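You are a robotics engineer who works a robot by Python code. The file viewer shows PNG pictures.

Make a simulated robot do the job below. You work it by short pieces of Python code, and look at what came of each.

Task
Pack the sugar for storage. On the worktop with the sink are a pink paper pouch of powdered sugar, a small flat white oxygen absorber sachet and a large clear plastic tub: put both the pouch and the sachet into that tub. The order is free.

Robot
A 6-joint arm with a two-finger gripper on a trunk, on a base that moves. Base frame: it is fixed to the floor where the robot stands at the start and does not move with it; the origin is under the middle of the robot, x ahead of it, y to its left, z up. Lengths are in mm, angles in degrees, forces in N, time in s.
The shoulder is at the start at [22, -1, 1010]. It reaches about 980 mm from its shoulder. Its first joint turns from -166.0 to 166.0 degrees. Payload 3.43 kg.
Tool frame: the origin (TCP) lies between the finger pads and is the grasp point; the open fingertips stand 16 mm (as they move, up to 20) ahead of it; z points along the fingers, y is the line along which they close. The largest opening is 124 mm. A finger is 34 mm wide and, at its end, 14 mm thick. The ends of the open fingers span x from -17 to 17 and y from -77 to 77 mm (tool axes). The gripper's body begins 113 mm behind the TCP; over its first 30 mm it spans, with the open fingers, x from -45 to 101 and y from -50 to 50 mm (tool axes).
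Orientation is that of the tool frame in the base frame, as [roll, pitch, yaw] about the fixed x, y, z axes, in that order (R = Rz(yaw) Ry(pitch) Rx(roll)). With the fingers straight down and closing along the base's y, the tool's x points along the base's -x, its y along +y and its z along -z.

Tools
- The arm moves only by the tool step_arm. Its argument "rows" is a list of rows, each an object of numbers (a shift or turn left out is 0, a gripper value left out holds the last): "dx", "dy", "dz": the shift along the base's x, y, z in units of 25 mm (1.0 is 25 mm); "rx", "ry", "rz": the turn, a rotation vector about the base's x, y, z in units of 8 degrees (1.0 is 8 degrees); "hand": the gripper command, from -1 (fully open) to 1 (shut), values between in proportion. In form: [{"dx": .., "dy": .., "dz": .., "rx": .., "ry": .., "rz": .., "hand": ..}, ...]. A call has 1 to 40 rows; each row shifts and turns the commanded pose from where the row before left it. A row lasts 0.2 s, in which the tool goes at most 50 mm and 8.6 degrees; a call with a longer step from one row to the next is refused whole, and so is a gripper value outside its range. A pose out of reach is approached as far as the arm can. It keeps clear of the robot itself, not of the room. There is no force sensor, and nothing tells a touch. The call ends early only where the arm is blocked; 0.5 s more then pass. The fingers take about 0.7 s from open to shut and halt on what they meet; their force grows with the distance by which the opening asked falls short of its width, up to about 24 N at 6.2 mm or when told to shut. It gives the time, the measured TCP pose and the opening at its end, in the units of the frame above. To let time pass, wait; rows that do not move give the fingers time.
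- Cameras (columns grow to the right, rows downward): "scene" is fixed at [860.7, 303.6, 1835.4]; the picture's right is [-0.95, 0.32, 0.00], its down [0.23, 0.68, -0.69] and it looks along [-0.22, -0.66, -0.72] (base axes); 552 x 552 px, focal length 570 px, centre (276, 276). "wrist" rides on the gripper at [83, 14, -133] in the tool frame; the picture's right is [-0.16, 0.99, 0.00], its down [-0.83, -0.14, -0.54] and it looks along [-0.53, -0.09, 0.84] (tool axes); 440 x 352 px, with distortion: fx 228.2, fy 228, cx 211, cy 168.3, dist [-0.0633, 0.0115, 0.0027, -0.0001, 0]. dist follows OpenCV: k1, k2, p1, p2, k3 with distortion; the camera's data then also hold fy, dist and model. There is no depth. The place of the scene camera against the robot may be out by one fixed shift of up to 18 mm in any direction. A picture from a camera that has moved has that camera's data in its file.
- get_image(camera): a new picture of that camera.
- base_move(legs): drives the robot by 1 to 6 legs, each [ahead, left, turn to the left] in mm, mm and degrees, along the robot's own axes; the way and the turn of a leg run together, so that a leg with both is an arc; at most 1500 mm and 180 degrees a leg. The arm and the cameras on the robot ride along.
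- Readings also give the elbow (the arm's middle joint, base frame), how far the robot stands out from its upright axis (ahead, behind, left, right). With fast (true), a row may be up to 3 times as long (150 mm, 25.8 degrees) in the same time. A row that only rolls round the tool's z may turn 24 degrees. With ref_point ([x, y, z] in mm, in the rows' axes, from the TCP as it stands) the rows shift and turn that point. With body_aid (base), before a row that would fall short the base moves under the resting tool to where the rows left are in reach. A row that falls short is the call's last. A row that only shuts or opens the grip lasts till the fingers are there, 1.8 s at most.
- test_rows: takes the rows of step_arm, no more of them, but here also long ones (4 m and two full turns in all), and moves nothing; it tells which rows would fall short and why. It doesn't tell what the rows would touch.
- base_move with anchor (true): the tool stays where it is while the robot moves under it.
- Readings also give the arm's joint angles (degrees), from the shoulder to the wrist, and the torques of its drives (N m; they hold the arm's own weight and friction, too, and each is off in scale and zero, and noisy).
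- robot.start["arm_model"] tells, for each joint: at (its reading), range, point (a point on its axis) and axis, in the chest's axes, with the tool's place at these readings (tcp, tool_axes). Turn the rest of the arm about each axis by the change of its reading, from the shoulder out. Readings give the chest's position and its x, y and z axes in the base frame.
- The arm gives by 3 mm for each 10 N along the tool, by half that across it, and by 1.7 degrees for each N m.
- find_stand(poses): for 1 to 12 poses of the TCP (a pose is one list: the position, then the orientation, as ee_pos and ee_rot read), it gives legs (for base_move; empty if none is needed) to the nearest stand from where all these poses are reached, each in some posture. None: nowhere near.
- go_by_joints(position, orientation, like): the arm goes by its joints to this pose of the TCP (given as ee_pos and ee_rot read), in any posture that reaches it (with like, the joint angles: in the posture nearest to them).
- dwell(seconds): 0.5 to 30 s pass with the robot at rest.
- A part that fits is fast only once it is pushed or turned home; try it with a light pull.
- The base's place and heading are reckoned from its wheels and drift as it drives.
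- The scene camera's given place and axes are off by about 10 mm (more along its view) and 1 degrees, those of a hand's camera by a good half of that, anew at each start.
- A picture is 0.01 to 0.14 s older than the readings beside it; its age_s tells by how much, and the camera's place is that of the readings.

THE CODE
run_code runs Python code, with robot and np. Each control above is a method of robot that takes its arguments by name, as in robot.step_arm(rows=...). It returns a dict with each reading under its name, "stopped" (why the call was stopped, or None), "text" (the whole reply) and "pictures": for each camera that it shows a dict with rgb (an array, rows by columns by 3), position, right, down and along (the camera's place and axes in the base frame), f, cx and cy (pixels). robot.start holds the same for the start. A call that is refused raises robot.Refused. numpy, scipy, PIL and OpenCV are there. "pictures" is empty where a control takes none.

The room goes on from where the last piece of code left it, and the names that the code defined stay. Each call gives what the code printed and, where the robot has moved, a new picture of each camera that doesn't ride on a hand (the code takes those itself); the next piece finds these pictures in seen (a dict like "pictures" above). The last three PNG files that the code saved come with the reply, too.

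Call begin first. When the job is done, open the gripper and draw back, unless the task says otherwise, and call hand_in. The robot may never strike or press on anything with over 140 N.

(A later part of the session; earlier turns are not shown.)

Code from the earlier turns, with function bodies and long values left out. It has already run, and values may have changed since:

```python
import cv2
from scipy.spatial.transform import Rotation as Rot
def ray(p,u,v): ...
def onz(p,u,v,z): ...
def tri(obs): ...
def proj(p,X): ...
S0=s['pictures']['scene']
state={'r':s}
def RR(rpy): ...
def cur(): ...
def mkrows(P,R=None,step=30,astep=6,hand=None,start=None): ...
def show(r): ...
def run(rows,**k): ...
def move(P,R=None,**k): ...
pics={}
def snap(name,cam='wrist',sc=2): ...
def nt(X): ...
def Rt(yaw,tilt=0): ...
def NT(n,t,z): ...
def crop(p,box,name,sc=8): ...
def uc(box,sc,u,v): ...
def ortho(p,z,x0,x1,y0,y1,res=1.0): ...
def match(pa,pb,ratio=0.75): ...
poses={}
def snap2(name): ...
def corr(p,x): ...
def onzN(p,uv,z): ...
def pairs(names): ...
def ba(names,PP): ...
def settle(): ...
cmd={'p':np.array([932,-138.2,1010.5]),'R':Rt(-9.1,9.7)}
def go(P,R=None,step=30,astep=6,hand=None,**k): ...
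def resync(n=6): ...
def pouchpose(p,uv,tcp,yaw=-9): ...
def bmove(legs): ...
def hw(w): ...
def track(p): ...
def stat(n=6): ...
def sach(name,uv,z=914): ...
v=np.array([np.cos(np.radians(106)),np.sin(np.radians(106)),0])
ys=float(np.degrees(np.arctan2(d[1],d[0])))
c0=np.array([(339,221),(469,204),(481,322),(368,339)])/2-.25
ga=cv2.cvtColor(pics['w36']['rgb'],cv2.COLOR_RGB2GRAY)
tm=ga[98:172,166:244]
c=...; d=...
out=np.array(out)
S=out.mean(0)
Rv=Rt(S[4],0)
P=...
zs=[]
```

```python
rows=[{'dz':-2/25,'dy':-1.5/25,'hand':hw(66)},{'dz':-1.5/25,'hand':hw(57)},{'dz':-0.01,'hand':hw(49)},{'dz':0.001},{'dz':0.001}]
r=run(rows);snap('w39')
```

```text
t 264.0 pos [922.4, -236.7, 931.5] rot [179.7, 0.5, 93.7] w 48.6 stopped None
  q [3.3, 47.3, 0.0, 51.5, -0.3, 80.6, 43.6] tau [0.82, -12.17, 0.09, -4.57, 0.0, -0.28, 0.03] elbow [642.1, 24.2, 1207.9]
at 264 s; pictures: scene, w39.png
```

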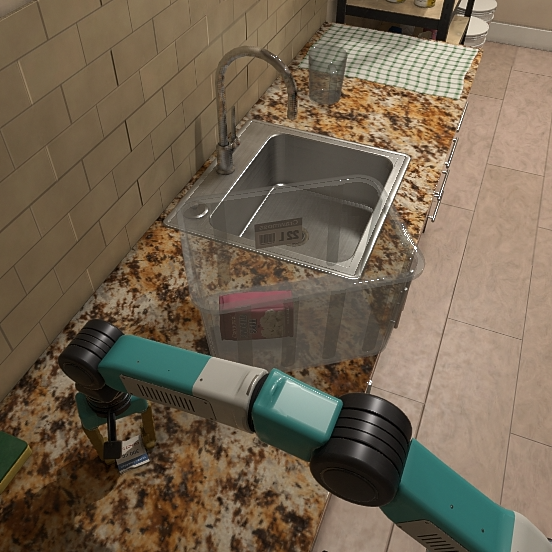

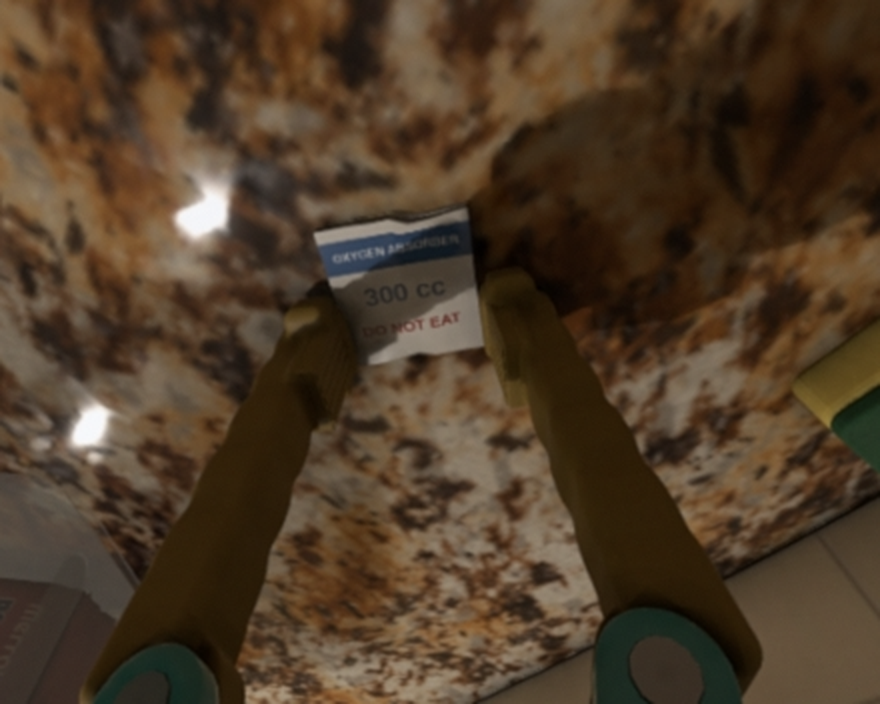

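```python
crop(pics['w39'],(125,90,285,220),'c1',6)
c=sach('w39',[(314,233),(468,208),(484,346),(358,367)],z=915)
print(state['r']['text'])
```

```text
[ 917.7 -224.   915. ] [841.7 428.6 915. ] 56.74227757894316 -85.58807096084196 51.76388282468275 -85.32663379169742
time_s: 264.0
ee_pos: [922.4, -236.7, 931.5]
ee_rot: [179.7, 0.5, 93.7]
width: 48.6
joint angles: [3.3, 47.3, 0.0, 51.5, -0.3, 80.6, 43.6]
joint torques: [0.82, -12.17, 0.09, -4.57, 0.0, -0.28, 0.03]
elbow: [642.1, 24.2, 1207.9]
joints allow a turn about the tool's z of: [120.0, -210.0]
robot x, y, heading: [425.6, 223.7, -39.2]
stands out: [731.0, 328.0, 378.0, 370.0]
chest position: [423.5, 225.4, 1010.1]
chest axes: [[0.7724, -0.6351, 0.0001], [0.6351, 0.7724, 0.0002], [-0.0002, -0.0001, 1.0]]
at 264 s; pictures: c1.png
```

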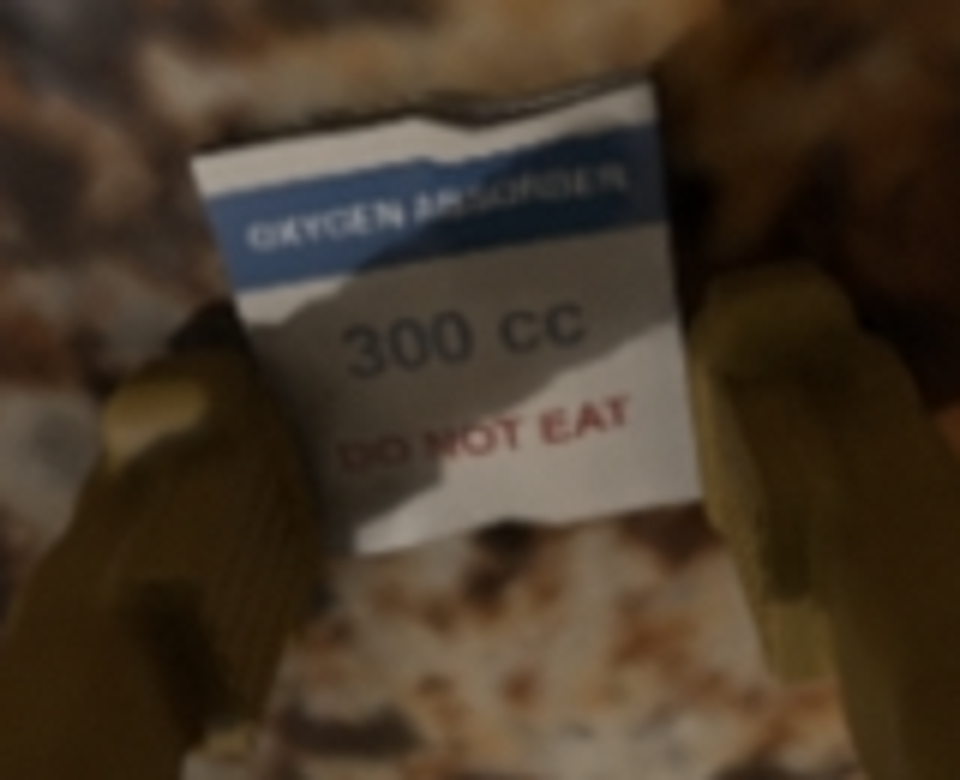

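```python
r=run([{'dz':-0.02,'hand':hw(45.7)},{'dz':0.001},{'dz':0.001},{'dz':0.15},{'dz':0.35},{'dz':0.5}]);snap2('w40');crop(pics['w40'],(125,90,285,220),'c1',6)
```

```text
t 268.9 pos [926.6, -238.4, 955.2] rot [179.6, 0.4, 93.6] w 45.9 stopped None
  q [3.5, 47.8, 0.0, 47.1, 0.0, 84.6, 43.9] tau [3.41, -22.82, 0.03, -7.53, -0.06, 0.0, 0.05] elbow [643.4, 20.5, 1209.5]
at 269 s; pictures: scene, w40.png, c1.png
```

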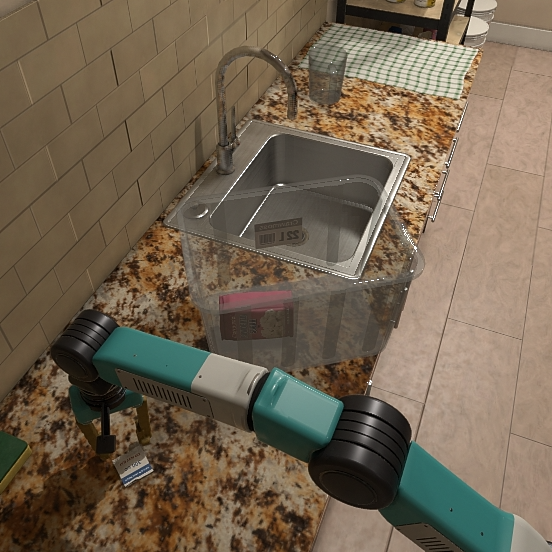

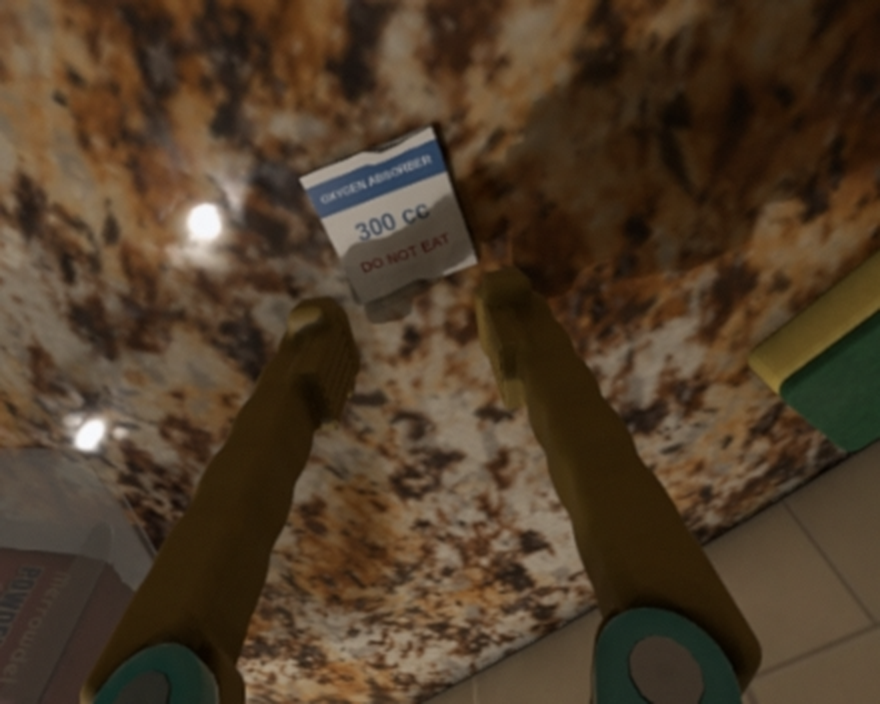

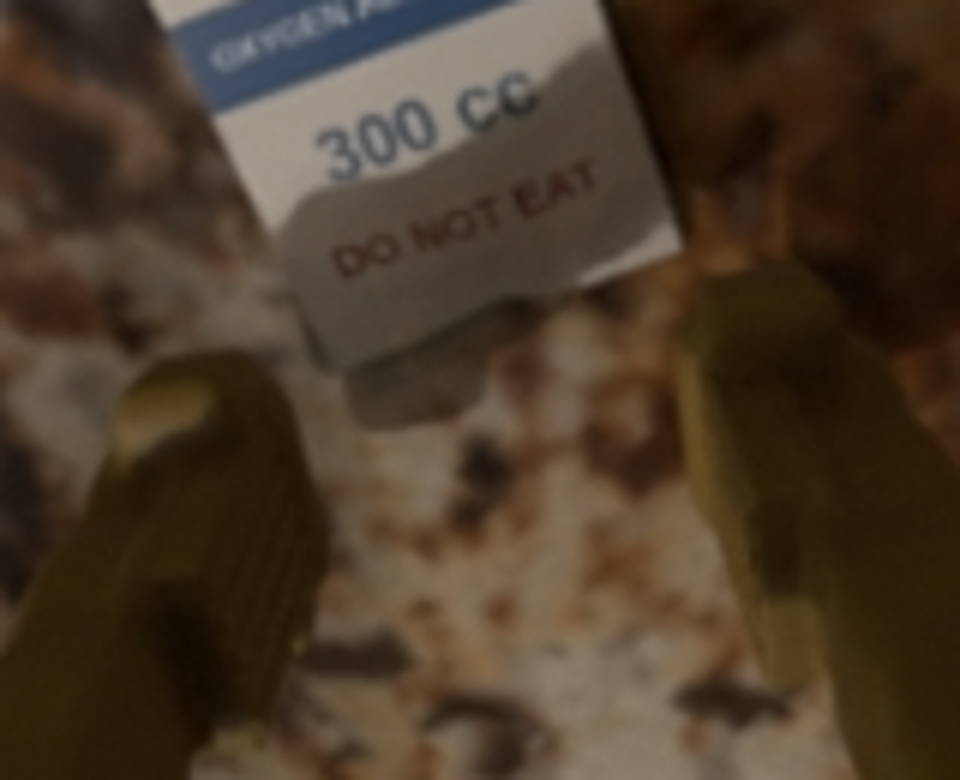

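```python
c=sach('w40',[(299,179),(432,126),(478,262),(361,305)],z=915);S=c.mean(0)
e=(c[1]-c[0]+c[2]-c[3])/2;ys=float(np.degrees(np.arctan2(e[1],e[0]))-90)
P,R=resync(6);cmd['p'],cmd['R']=P,R
go([S[0],S[1],948],Rt(ys,0),step=8,hand=hw(72));snap2('w41');stat(6)
```

```text
[ 917.5 -200.8  915. ] [826.4 446.  915. ] 56.05823446206475 -76.26414027418662 52.5803641740501 -75.1890939035293
mean [ 926.8 -237.5  955.1] [179.7   0.4  93.4] cmd [ 925.5 -237.5  930.5] [180.    0.   92.7]
t 274.9 pos [915.4, -201.6, 947.6] rot [-179.8, -0.1, 105.1] w 72.2 stopped None
  q [1.9, 39.9, 0.0, 61.8, -0.2, 78.6, 33.7] tau [-0.76, -20.48, 0.28, -10.86, 0.11, -0.79, 0.03] elbow [632.8, 48.8, 1244.4]
cmd [ 917.5 -200.8  948. ] mean [ 916.2 -202.2  946.3] sd [2.  2.9 1.1] rot -0.1 tau [-19.9  -8.8  -0.5] w 72.2
at 278 s; pictures: scene, w41.png
```

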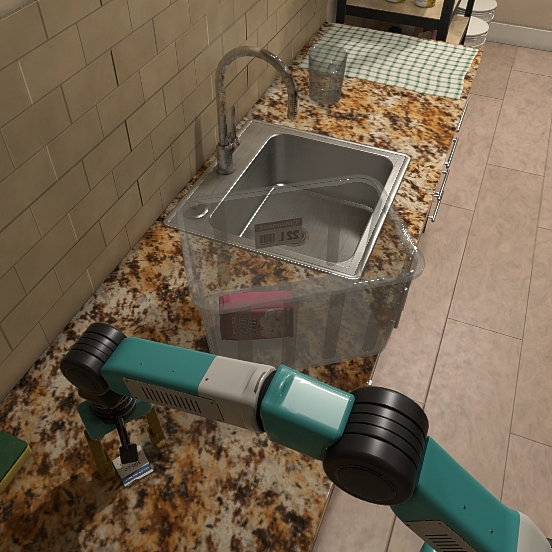

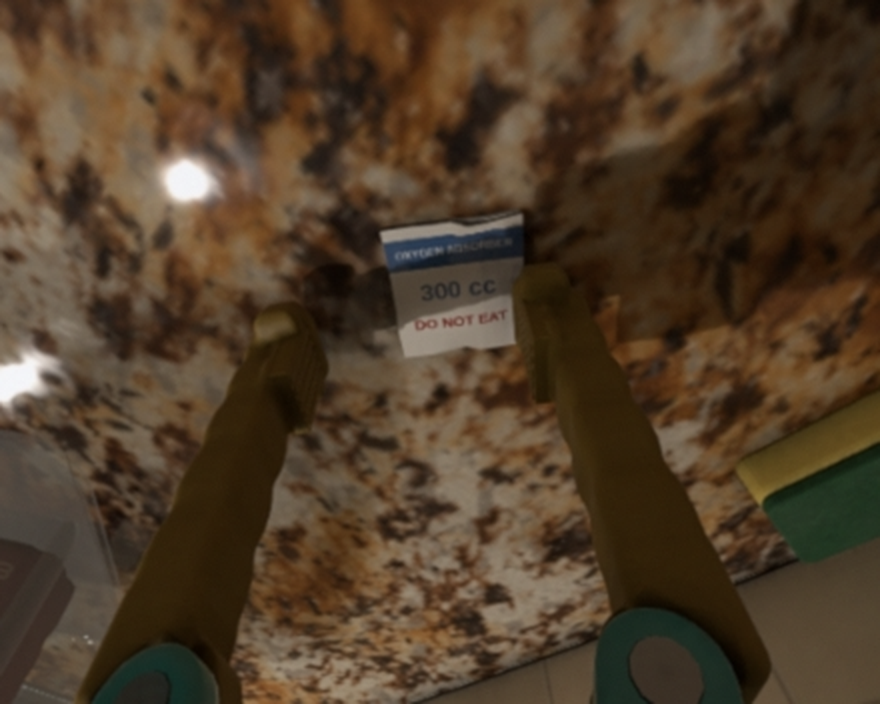

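```python
def measure(name,uv,n=8,z=915):
    c0=np.array(uv)/2-.25;lo=(c0.min(0)-3).astype(int);hi=(c0.max(0)+4).astype(int)
    hi[0]-=12
    ga=cv2.cvtColor(pics[name]['rgb'],cv2.COLOR_RGB2GRAY);tm=ga[lo[1]:hi[1],lo[0]:hi[0]]
    out=[]
    for i in range(n):
        r=settle();p=robot.get_image(camera='wrist')['pictures']['wrist']
        m=cv2.matchTemplate(cv2.cvtColor(p['rgb'],cv2.COLOR_RGB2GRAY),tm,cv2.TM_CCOEFF_NORMED);_,sc,_,l=cv2.minMaxLoc(m)
        c=onzN(p,c0+np.array(l)-lo,z);d=(c[3]-c[0]+c[2]-c[1])/2;e=(c[1]-c[0]+c[2]-c[3])/2
        out.append([*c.mean(0)[:2],np.linalg.norm(d),np.linalg.norm(e),np.degrees(np.arctan2(e[1],e[0]))-90,*r['ee_pos'],sc*10])
    out=np.array(out);print(out);print(out.mean(0));return out.mean(0)
m=measure('w41',[(380,231),(523,212),(517,344),(405,357)])
def totool(name,u,v,zt):
    P,R=poses[name];o,d=ray(pics[name],u/2-.25,v/2-.25);o=R.inv().apply(o-P);d=R.inv().apply(d);return o+d*(zt-o[2])/d[2]
for uv in [(277,303),(542,263),(327,365),(514,295)]: print(totool('w41',*uv,17))
crop(pics['w41'],(115,95,305,225),'c1',5)
```

```text
[[ 917.7 -200.9   59.    51.7  -76.4  909.9 -200.7  946.4    8.7]
 [ 918.4 -202.    57.3   51.   -76.5  913.1 -206.8  945.9    9.1]
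 [ 921.1 -200.6   59.1   51.7  -77.3  919.3 -199.5  946.8    8.2]
 [ 917.2 -205.8   60.7   52.9  -76.3  918.  -198.9  947.9    8.2]
 [ 917.6 -204.7   60.6   52.6  -76.4  917.9 -198.9  946.8    7.9]
 [ 920.9 -201.2   57.4   51.2  -76.5  913.  -207.8  947.6    9.4]
 [ 918.6 -204.9   60.2   52.6  -76.5  919.9 -198.9  947.2    8.6]
 [ 919.7 -207.    59.2   52.   -76.3  918.  -205.   947.5    9. ]]
[ 918.9 -203.4   59.2   52.   -76.5  916.1 -202.1  947.     8.6]
[ 11.4 -53.2  17. ]
[11.2 45.5 17. ]
[-19.6 -42.5  17. ]
[-0.  34.8 17. ]
at 282 s; pictures: scene, c1.png
```

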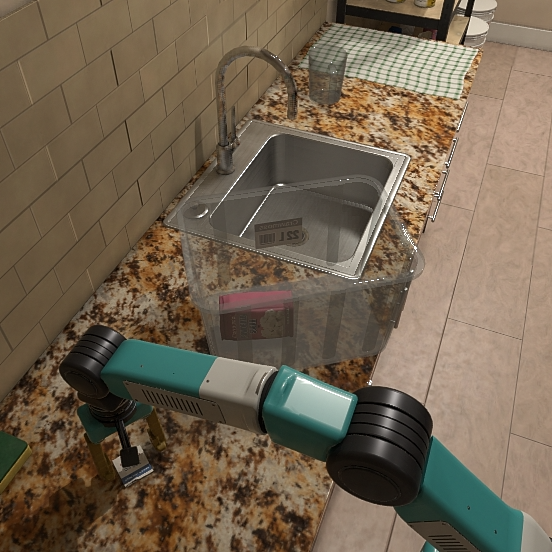

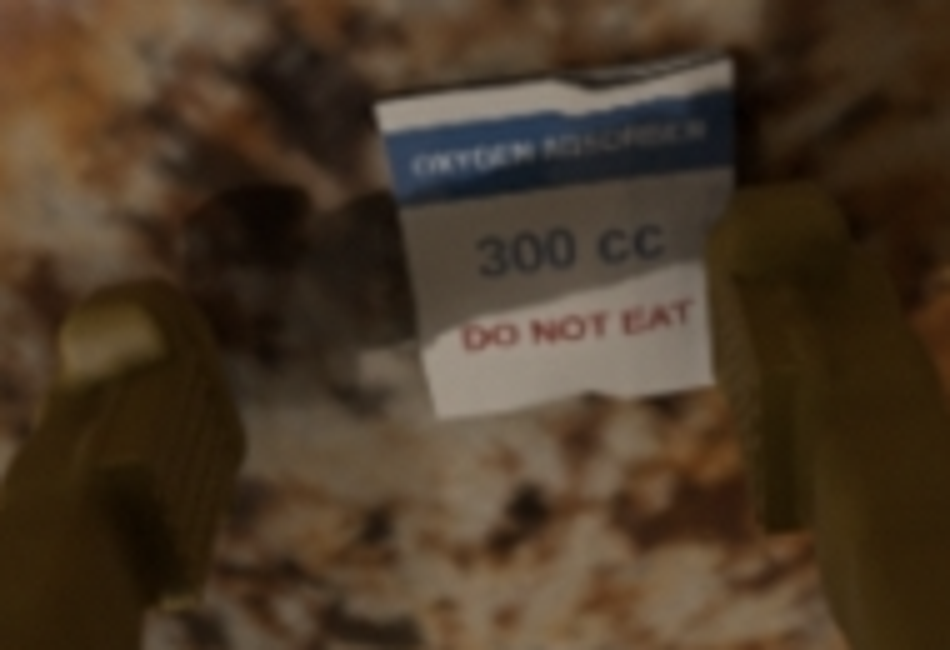

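```python
Rv=Rt(-76.5,0);T=np.array([m[0],m[1],0])+Rv.apply([5,3.8,0]);print(T)
go([T[0],T[1],942],Rv,step=6,hand=hw(74))
rows=[{'dz':-6/25},{'dz':-4/25},{'dz':-1.5/25,'hand':hw(62)},{'dz':-0.3/25,'hand':hw(44)},{'dz':0.001},{'dz':0.001},{'dz':0.001},{'dz':5/25},{'dz':10/25},{'dz':12/25}]
r=run(rows);snap2('w42');crop(pics['w42'],(125,90,285,220),'c1',6)
```

```text
[ 921.4 -197.6    0. ]
t 284.7 pos [917.2, -199.1, 940.6] rot [-179.6, -0.1, 103.2] w 74.4 stopped None
  q [1.4, 40.1, 0.0, 62.3, -0.3, 77.8, 36.2] tau [-0.61, -22.31, 0.05, -12.56, 0.2, -1.27, 0.07] elbow [630.2, 49.5, 1246.4]
t 286.1 pos [922.6, -201.3, 932.4] rot [179.9, 0.5, 103.6] w 57.2 stopped stopped in row 4: the arm was blocked; the commanded pose is now the measured one
  q [1.1, 40.7, 0.0, 62.6, -0.2, 76.2, 35.9] tau [2.07, -18.7, -0.05, -8.76, -0.04, -0.75, 0.06] elbow [634.9, 48.5, 1240.1]
at 287 s; pictures: scene, w42.png, c1.png
```

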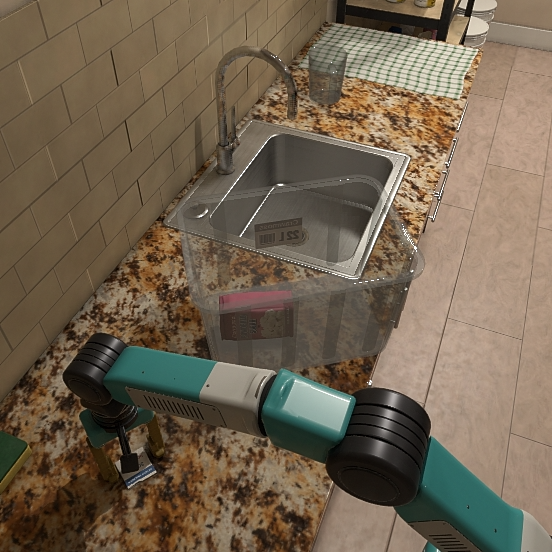

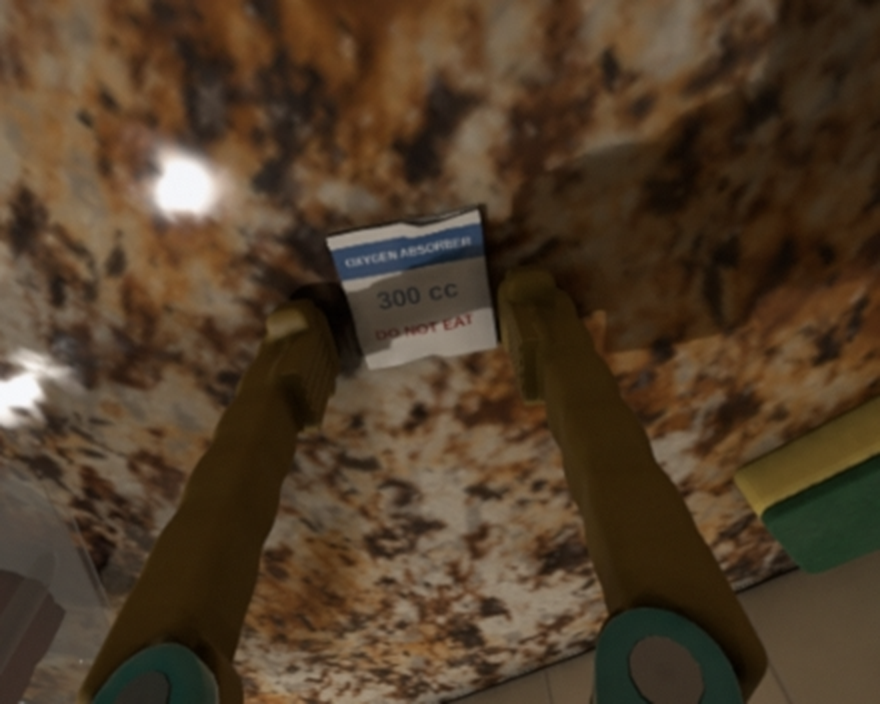

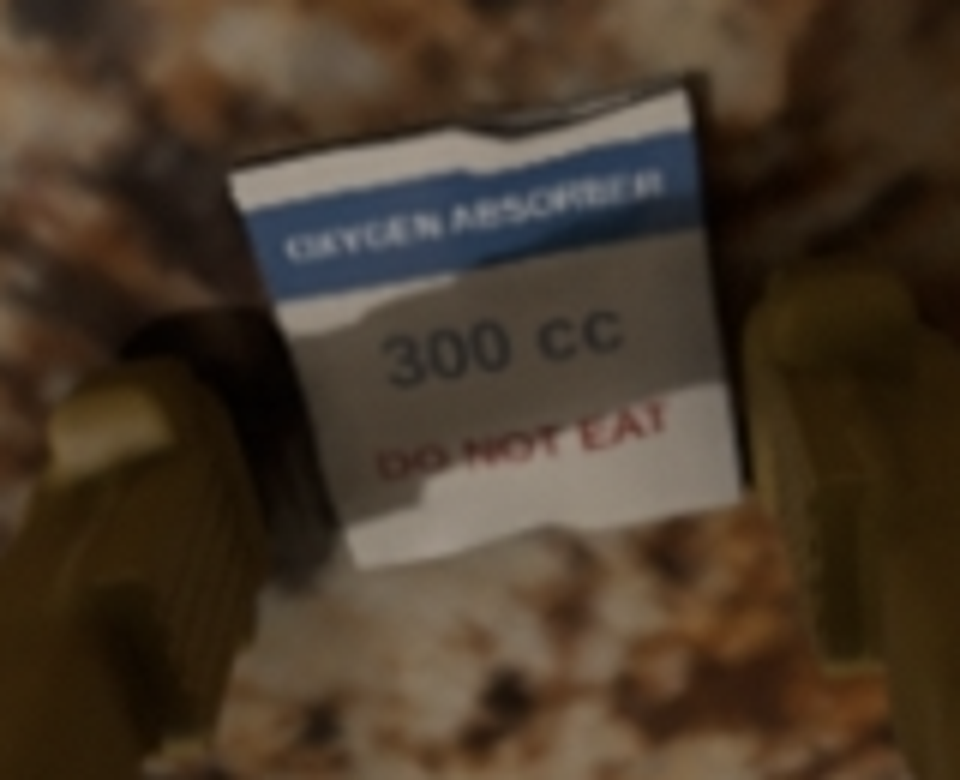

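```python
cs=np.array([totool('w42',*uv,16.5) for uv in [(326,238),(479,210),(497,346),(369,369)]]);print(cs,cs.mean(0));show(state['r'])
off=cs.mean(0)-[-4,-3.8,0];off[2]=0
P,R=poses['w42'];T=P+R.apply(off);print(off,T)
rs=[settle() for _ in range(4)];Pm=np.mean([r['ee_pos'] for r in rs],0);print(Pm)
snap2('w43')
```

```text
[[ 34.3 -27.7  16.5]
 [ 35.2  25.2  16.5]
 [-20.2  26.7  16.5]
 [-22.8 -25.7  16.5]] [ 6.6 -0.4 16.5]
t 286.8 pos [916.7, -203.2, 932.5] rot [-179.9, 0.5, 103.7] w 62.1 stopped None
  q [1.1, 40.9, 0.0, 62.3, -0.3, 76.5, 36.1] tau [3.85, -16.01, 0.11, -8.97, 0.05, -0.88, -0.04] elbow [629.5, 44.0, 1241.0]
[10.6  3.4  0. ] [ 917.5 -192.1  932.4]
[ 921.  -202.9  930.8]
at 289 s; pictures: scene, w43.png
```

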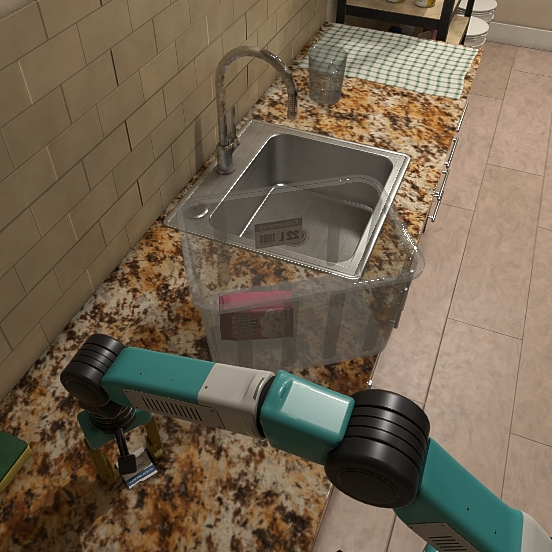

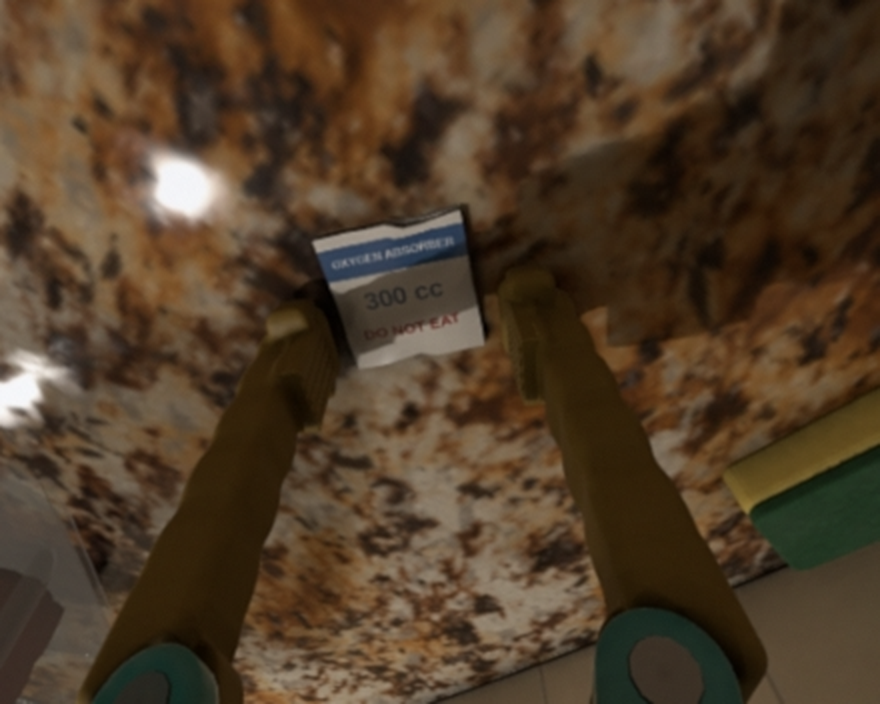

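```python
r=run([{'dz':2/25},{'dx':-1.3/25,'dy':5/25},{'dx':-1.3/25,'dy':5/25},{'dz':-2/25}])
snap('w44')
for k in range(3):
    r=run([{'dz':-0.01,'hand':hw(44)},{'dz':0.001},{'dz':0.001}])
    if not r['stopped']: break
snap('w45')
r=run([{'dz':5/25},{'dz':10/25},{'dz':12/25}]);snap2('w46')
```

```text
t 291.9 pos [916.9, -196.9, 931.0] rot [-179.9, 0.3, 103.6] w 62.5 stopped None
  q [0.6, 39.4, 0.0, 64.7, -0.3, 75.8, 36.4] tau [1.8, -12.89, 0.34, -5.49, 0.02, -0.94, 0.08] elbow [627.1, 51.8, 1244.4]
t 294.8 pos [921.2, -191.2, 932.9] rot [-179.6, 0.2, 103.5] w 43.5 stopped None
  q [0.5, 40.3, 0.0, 63.2, -0.5, 76.6, 36.6] tau [2.99, -12.74, 0.23, -6.58, 0.15, -0.8, 0.02] elbow [629.9, 54.2, 1245.1]
t 296.7 pos [920.3, -193.0, 955.5] rot [180.0, 0.4, 103.8] w 43.5 stopped None
  q [0.4, 39.0, 0.0, 61.3, -0.4, 79.2, 36.6] tau [-3.41, -14.3, -0.07, -4.19, -0.06, 0.83, -0.01] elbow [625.2, 55.0, 1248.7]
at 297 s; pictures: scene, w44.png, w45.png, w46.png
```

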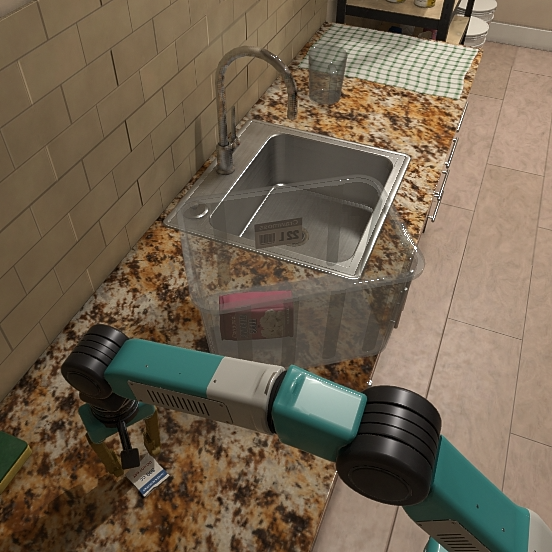

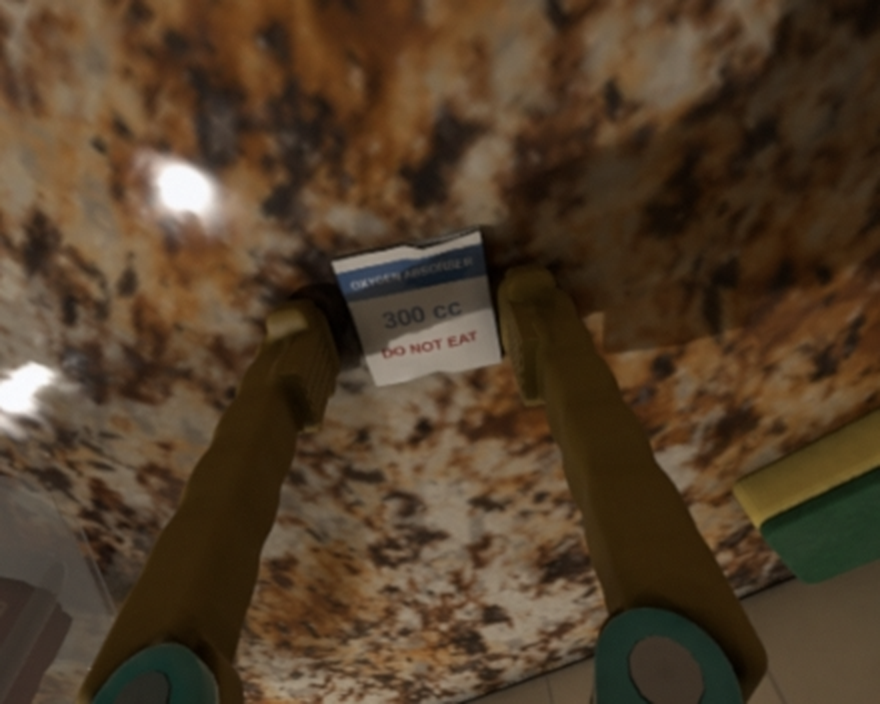

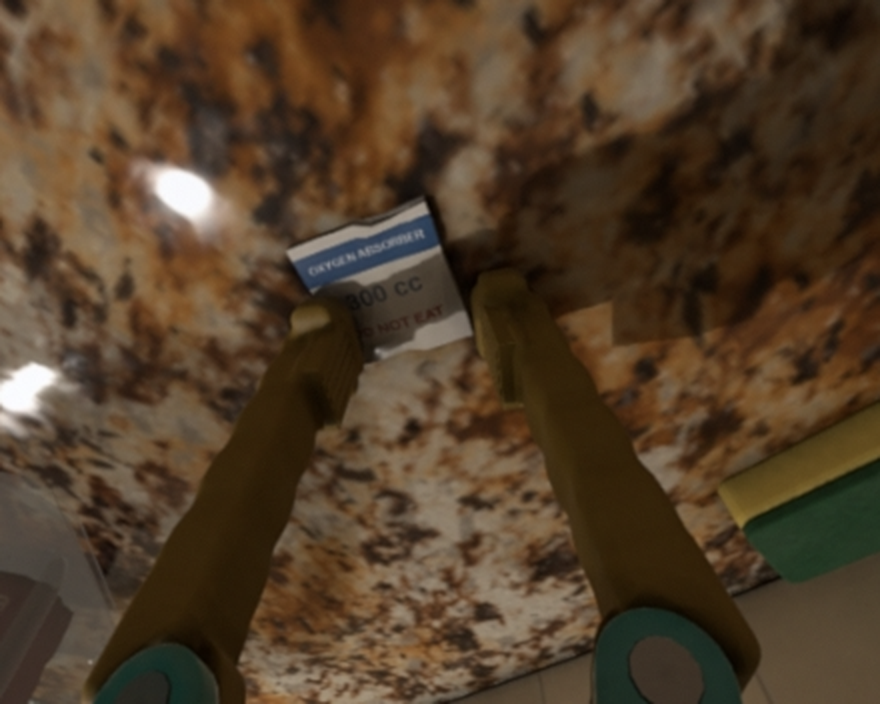

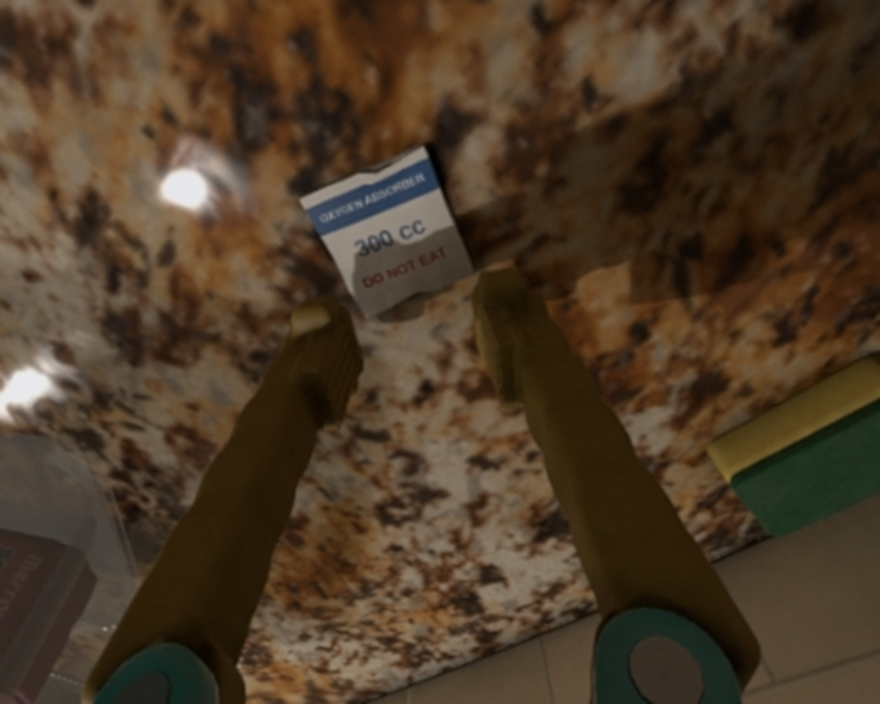

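```python
def band(p,z=916):
    im=cv2.GaussianBlur(p['rgb'].astype(np.float32),(0,0),0.8)
    f=(im[...,2]-im[...,0])/(im.sum(2)+30)
    m=(f>0.035).astype(np.uint8);m=cv2.morphologyEx(m,cv2.MORPH_CLOSE,np.ones((7,7),np.uint8))
    m[290:]=0
    n,l,st,ce=cv2.connectedComponentsWithStats(m)
    i=1+np.argmax(st[1:,4]);vv,uu=np.nonzero(l==i)
    P=onzN(p,np.c_[uu,vv].astype(float),z)[:,:2]
    (cx,cy),(a,b),ang=cv2.minAreaRect(P.astype(np.float32))
    if a<b: a,b,ang=b,a,ang+90
    return np.array([cx,cy]),a,b,ang
def sachpose(p,yaw0,z=916):
    c,a,b,ang=band(p,z);yaw=((ang-90)-yaw0+90)%180-90+yaw0
    return c+OFF*np.array([np.cos(np.radians(yaw)),np.sin(np.radians(yaw))]),yaw,a,b
OFF=0
for nme,uv in [('w44',[(332,262),(480,231),(502,362),(376,386)]),('w42',[(326,238),(479,210),(497,346),(369,369)]),('w46',[(299,199),(424,146),(474,272),(365,319)])]:
    c=sach(nme,uv,z=916);b=sachpose(pics[nme],-75);print('   ',b,np.linalg.norm(c.mean(0)[:2]-b[0]))
crop(pics['w44'],(125,100,285,220),'c1',6);crop(pics['w45'],(125,90,285,220),'c2',6)
```

```text
[ 918.3 -198.6  916. ] [825.5 448.2 916. ] 56.817016851038915 -73.15123908878648 52.83542763889316 -72.91643801927529
    (array([ 912.1, -181.5]), -74.62812805175781, 52.791603088378906, 11.000588417053223) 18.1686657751858
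[ 914.8 -197.   916. ] [821.8 447.1 916. ] 56.49382695950808 -74.64520203720465 52.66763868729658 -74.3176733577539
    (array([ 910. , -179.9]), -75.1015157699585, 53.28919982910156, 12.014888763427734) 17.724144374511994
[ 898.9 -178.   916. ] [797.4 451.2 916. ] 56.45092034463679 -63.58621450042562 52.142538099438056 -62.05472775717394
    (array([ 891.7, -161.8]), -63.753854751586914, 53.1450080871582, 11.854043960571289) 17.751788953476044
at 297 s; pictures: c1.png, c2.png
```

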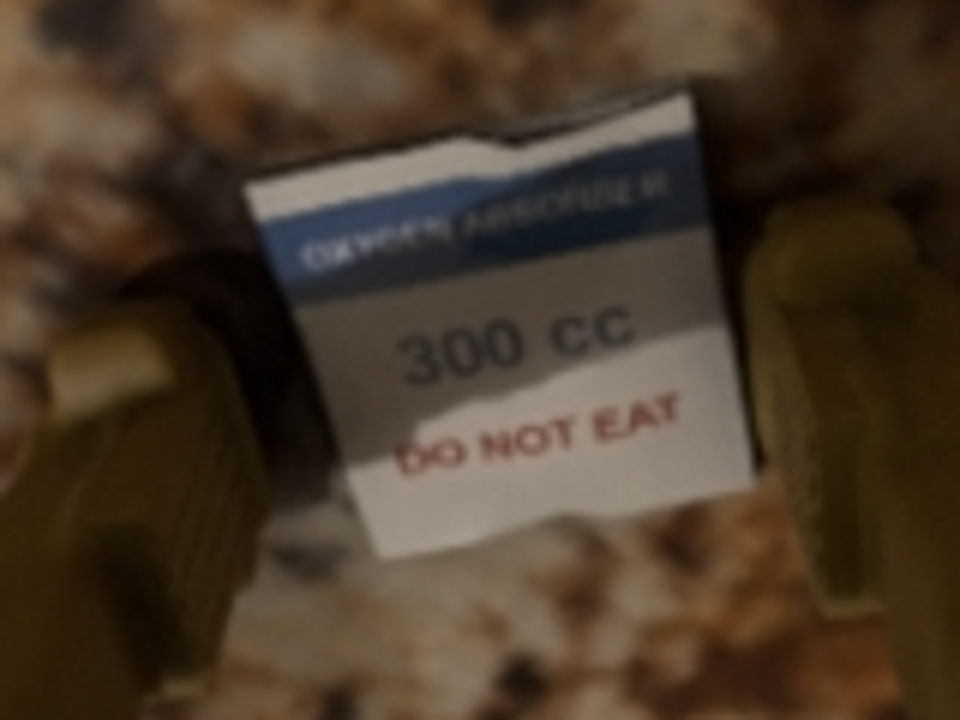

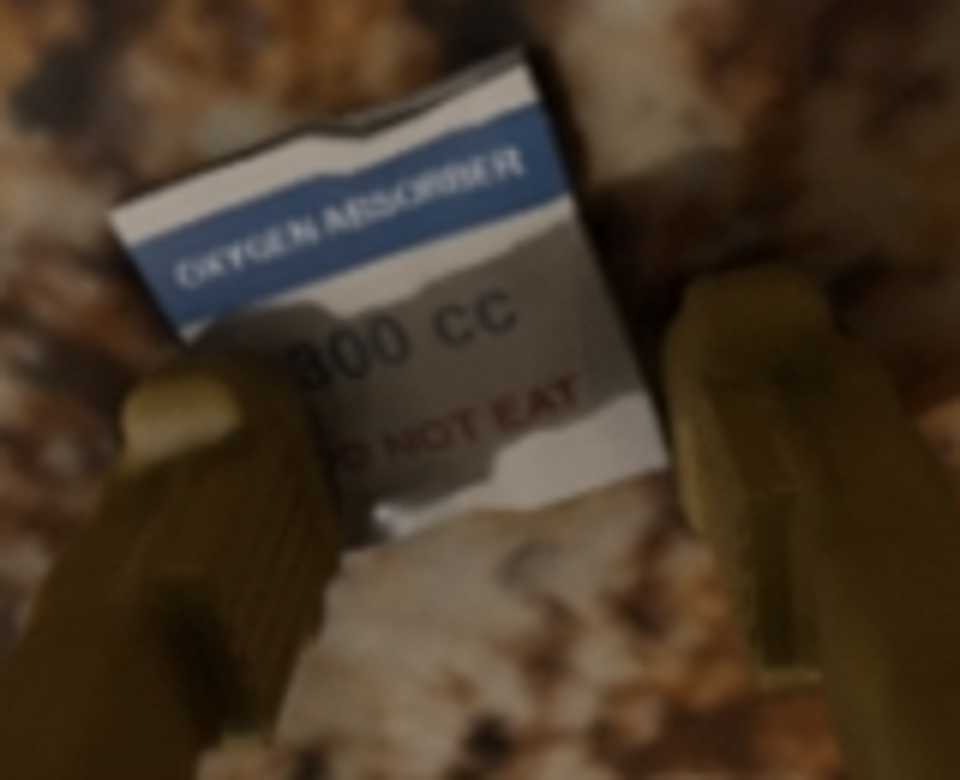

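```python
OFF=17.9
def look(yaw0,n=5):
    o=[];Ps=[];Rs_=[]
    for i in range(n):
        r=settle();p=robot.get_image(camera='wrist')['pictures']['wrist']
        c,yaw,a,b=sachpose(p,yaw0);o.append([*c,yaw,a,b]);Ps.append(r['ee_pos']);Rs_.append(RR(r['ee_rot']))
    o=np.array(o);return np.median(o,0),np.mean(Ps,0),Rot.concatenate(Rs_).mean()
def align(yaw0,w=74,z=941,tilt=0,dx=4):
    for k in range(2):
        o,P,R=look(yaw0,3 if k==0 else 6);yaw0=o[2]
        Rv=Rt(yaw0,tilt);T=np.array([o[0],o[1],0])+Rt(yaw0,0).apply([dx,3.8,0]);T[2]=z+(4 if k==0 else 0)
        r=robot.step_arm(rows=mkrows(T,Rv,step=8,astep=5,hand=hw(w),start=(P,R)));state['r']=r
        print('sachet',o,'moved',T-P)
    return yaw0
yaw=align(-63.5)
snap('w47')
def grab(w,press=930.0,z=941):
    d=press-z
    rows=[{'dz':d*0.6/25},{'dz':d*0.4/25},{'dz':-0.001},{'dz':-0.001,'hand':hw(w)},{'dz':0.001},{'dz':0.001},{'dz':4/25},{'dz':8/25},{'dz':12/25}]
    return run(rows)
r=grab(50.5);snap2('w48')
```

```text
sachet [ 899.7 -177.3  -63.6   52.9   11.7] moved [-17.8  20.8 -11.7]
sachet [ 901.8 -178.6  -63.9   52.8   11.3] moved [ 2.2 -0.4 -4.9]
t 307.5 pos [905.0, -170.8, 955.2] rot [-179.9, -0.1, 115.9] w 50.6 stopped None
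  q [-0.2, 34.0, 0.0, 70.0, -0.1, 76.1, 24.9] tau [0.34, -7.74, 0.18, -3.14, 0.13, -0.22, 0.01] elbow [613.9, 70.8, 1268.9]
at 308 s; pictures: scene, w47.png, w48.png
```

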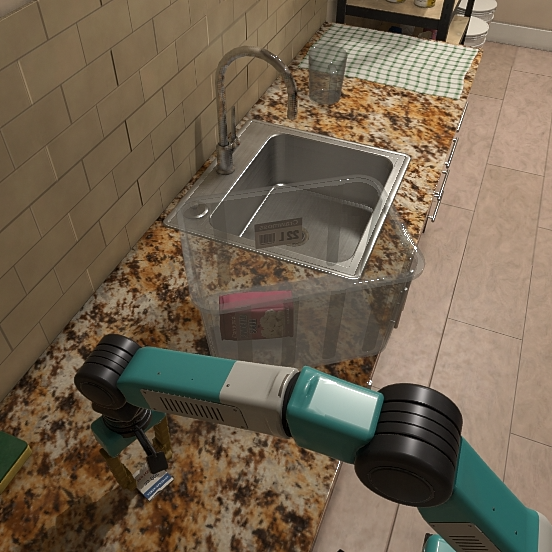

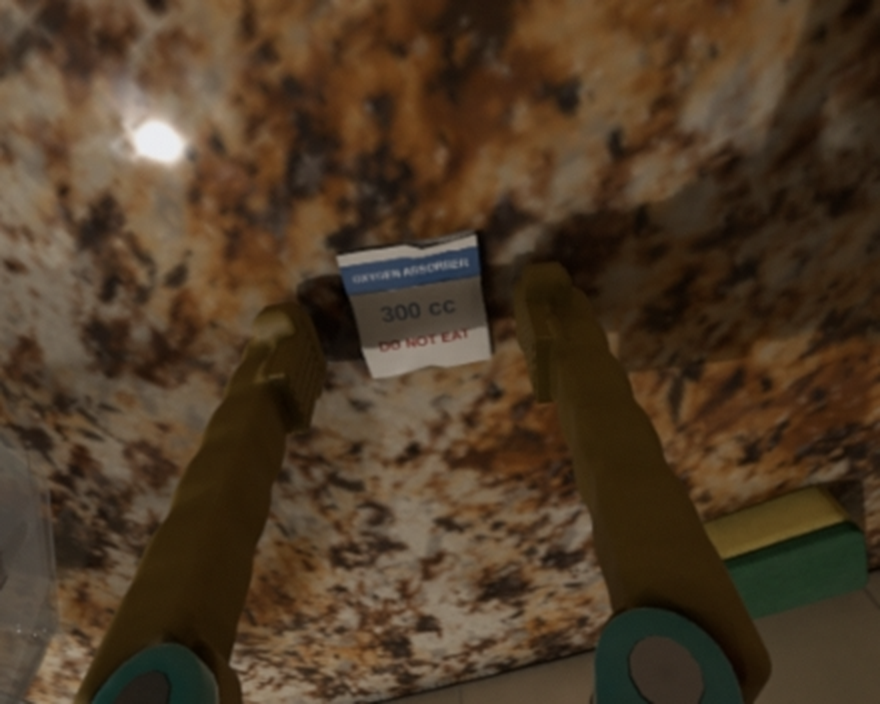

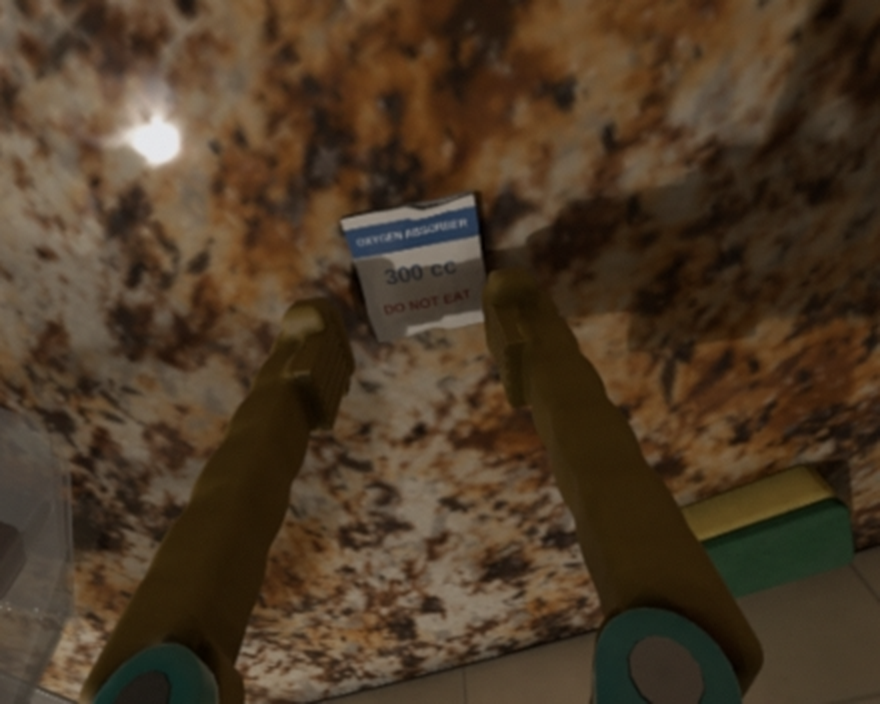

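```python
def held(name):
    c,yaw_,a,b=sachpose(pics[name],yaw);print('band length',a,'pose',c,yaw_);return a>57
for i,w in enumerate((48.5,46.5)):
    yaw=align(yaw)
    r=grab(w);snap2('w5%d'%i)
    if r['stopped'] or held('w5%d'%i): break
```

```text
sachet [ 896.5 -169.   -62.3   52.3   11.8] moved [-8.6  7.3 -8.4]
sachet [ 897.5 -168.1  -62.6   52.1   11.3] moved [ 7.1  2.6 -4.5]
t 317.4 pos [901.9, -163.2, 953.9] rot [179.9, 0.1, 117.6] w 48.8 stopped None
  q [-0.5, 32.5, 0.0, 72.3, 0.0, 75.1, 23.6] tau [0.99, -24.75, 0.07, -10.05, -0.08, 0.37, 0.07] elbow [608.5, 73.9, 1276.8]
band length 50.15581512451172 pose [ 904.4 -164.1] -67.31490135192871
sachet [ 907.1 -172.8  -66.6   50.9   10.2] moved [ 3.3 -6.8 -9. ]
sachet [ 905.9 -172.3  -67.3   52.3   11.1] moved [ 3.5  2.1 -4.3]
t 327.3 pos [909.2, -165.7, 954.1] rot [-180.0, 0.3, 112.6] w 46.6 stopped None
  q [-0.7, 33.5, 0.0, 70.8, -0.1, 75.4, 28.7] tau [4.86, -14.98, 0.1, -7.35, -0.06, -0.53, 0.04] elbow [609.0, 71.2, 1272.3]
band length 51.976837158203125 pose [ 901.  -166.2] -64.8760814666748
at 328 s; pictures: scene, w50.png, w51.png
```

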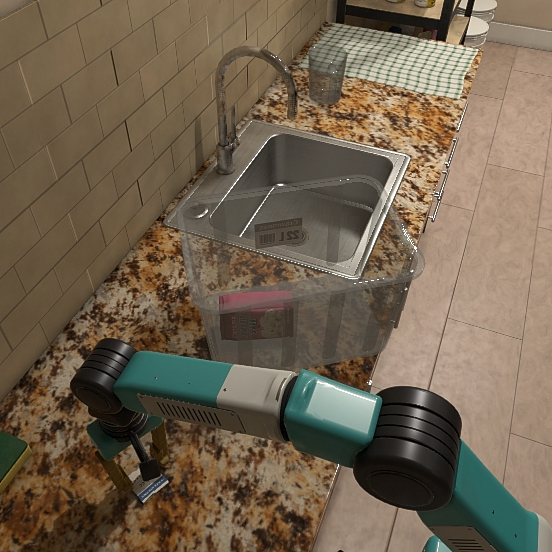

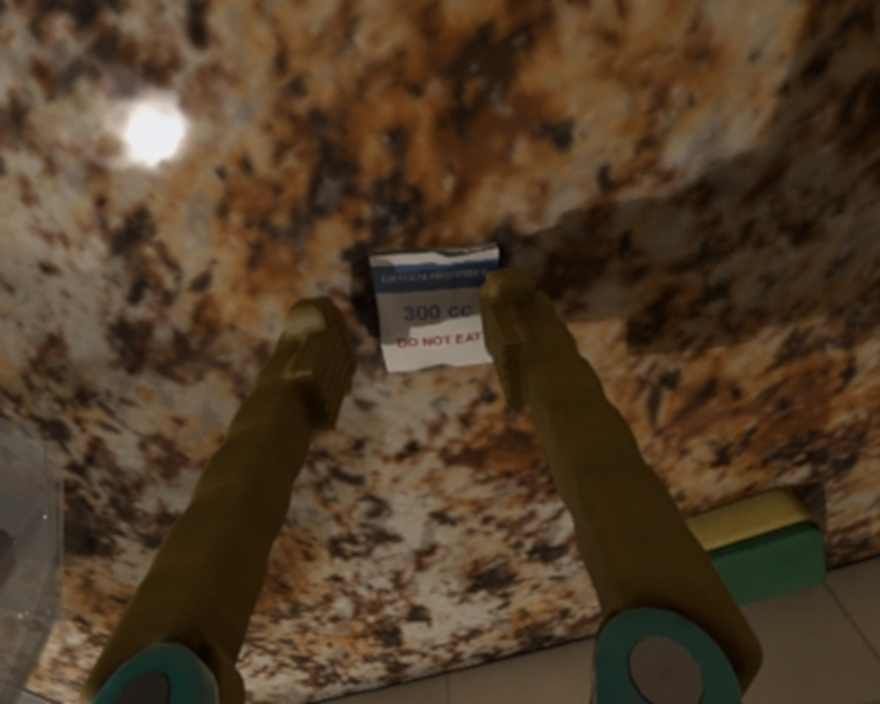

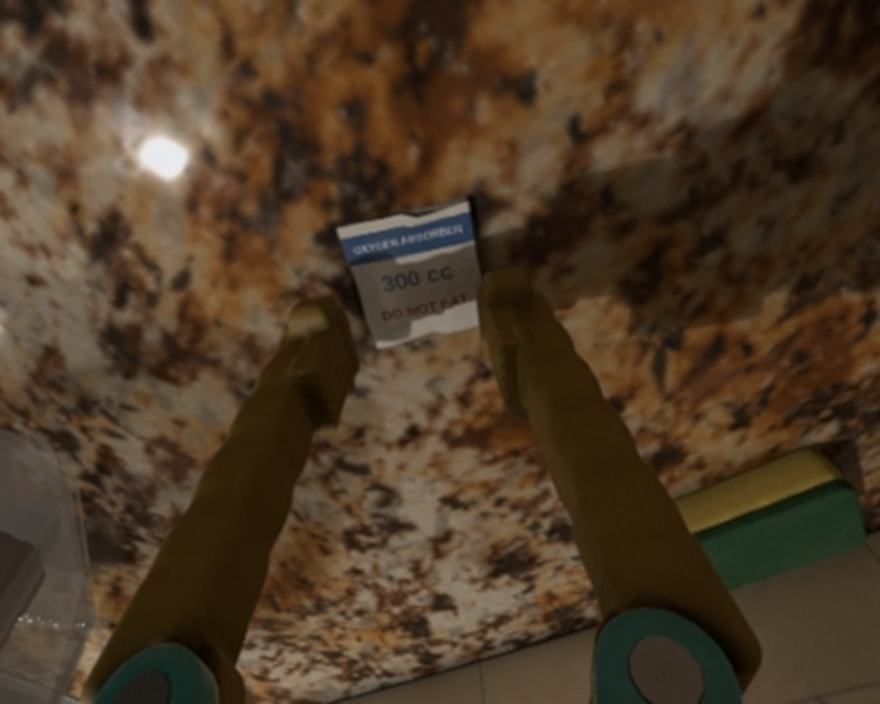

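```python
P,R=resync(4);cmd['p'],cmd['R']=P,R
go(NT(700,480,1100),Rt(-45,10))
sc=seen['scene'];al=np.array(S0['along']);Pt=np.array(S0['position'])+al*400+np.array(S0['down'])*30
print(Pt,nt(Pt))
# tool x toward -along (camera side facing the scene camera is avoided), tool z across the view
for name,zt in [('up',-np.array(S0['down'])),('left',-np.array(S0['right'])),('mix',-np.array(S0['right'])-np.array(S0['down']))]:
    zt=zt/np.linalg.norm(zt);xt=al-zt*(al@zt);xt/=np.linalg.norm(xt);Rm=Rot.from_matrix(np.array([xt,np.cross(zt,xt),zt]).T)
    print(name,zt,Rm.as_euler('xyz',degrees=True),robot.test_rows(rows=mkrows(Pt,Rm,start=(cmd['p'],cmd['R'])))['text'][:260])
crop(pics['w19'],(165,130,260,225),'c1',10)
```

```text
mean [ 910.2 -163.7  953.8] [-180.     0.3  112.8] cmd [ 921.4 -197.6  942. ] [180.    0.  103.5]
t 331.5 pos [840.9, -94.9, 1099.3] rot [179.8, 9.5, 135.2] w 46.6 stopped None
  q [-2.9, 6.9, 0.0, 86.7, -1.2, 77.0, 8.7] tau [6.29, -12.97, 0.09, -8.99, -0.23, -1.13, 0.04] elbow [500.9, 162.3, 1342.8]
[ 779.7   61.8 1525.8] [ 550.7  555.2 1525.8]
up [-0.2 -0.7  0.7] [   0.    46.2 -108.5] every row is in reach
left [ 0.9 -0.3 -0. ] [ -90.    46.2 -108.5] every row is in reach
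mix [ 0.5 -0.7  0.5] [ -45.    46.2 -108.5] every row is in reach
at 332 s; pictures: scene, c1.png
```

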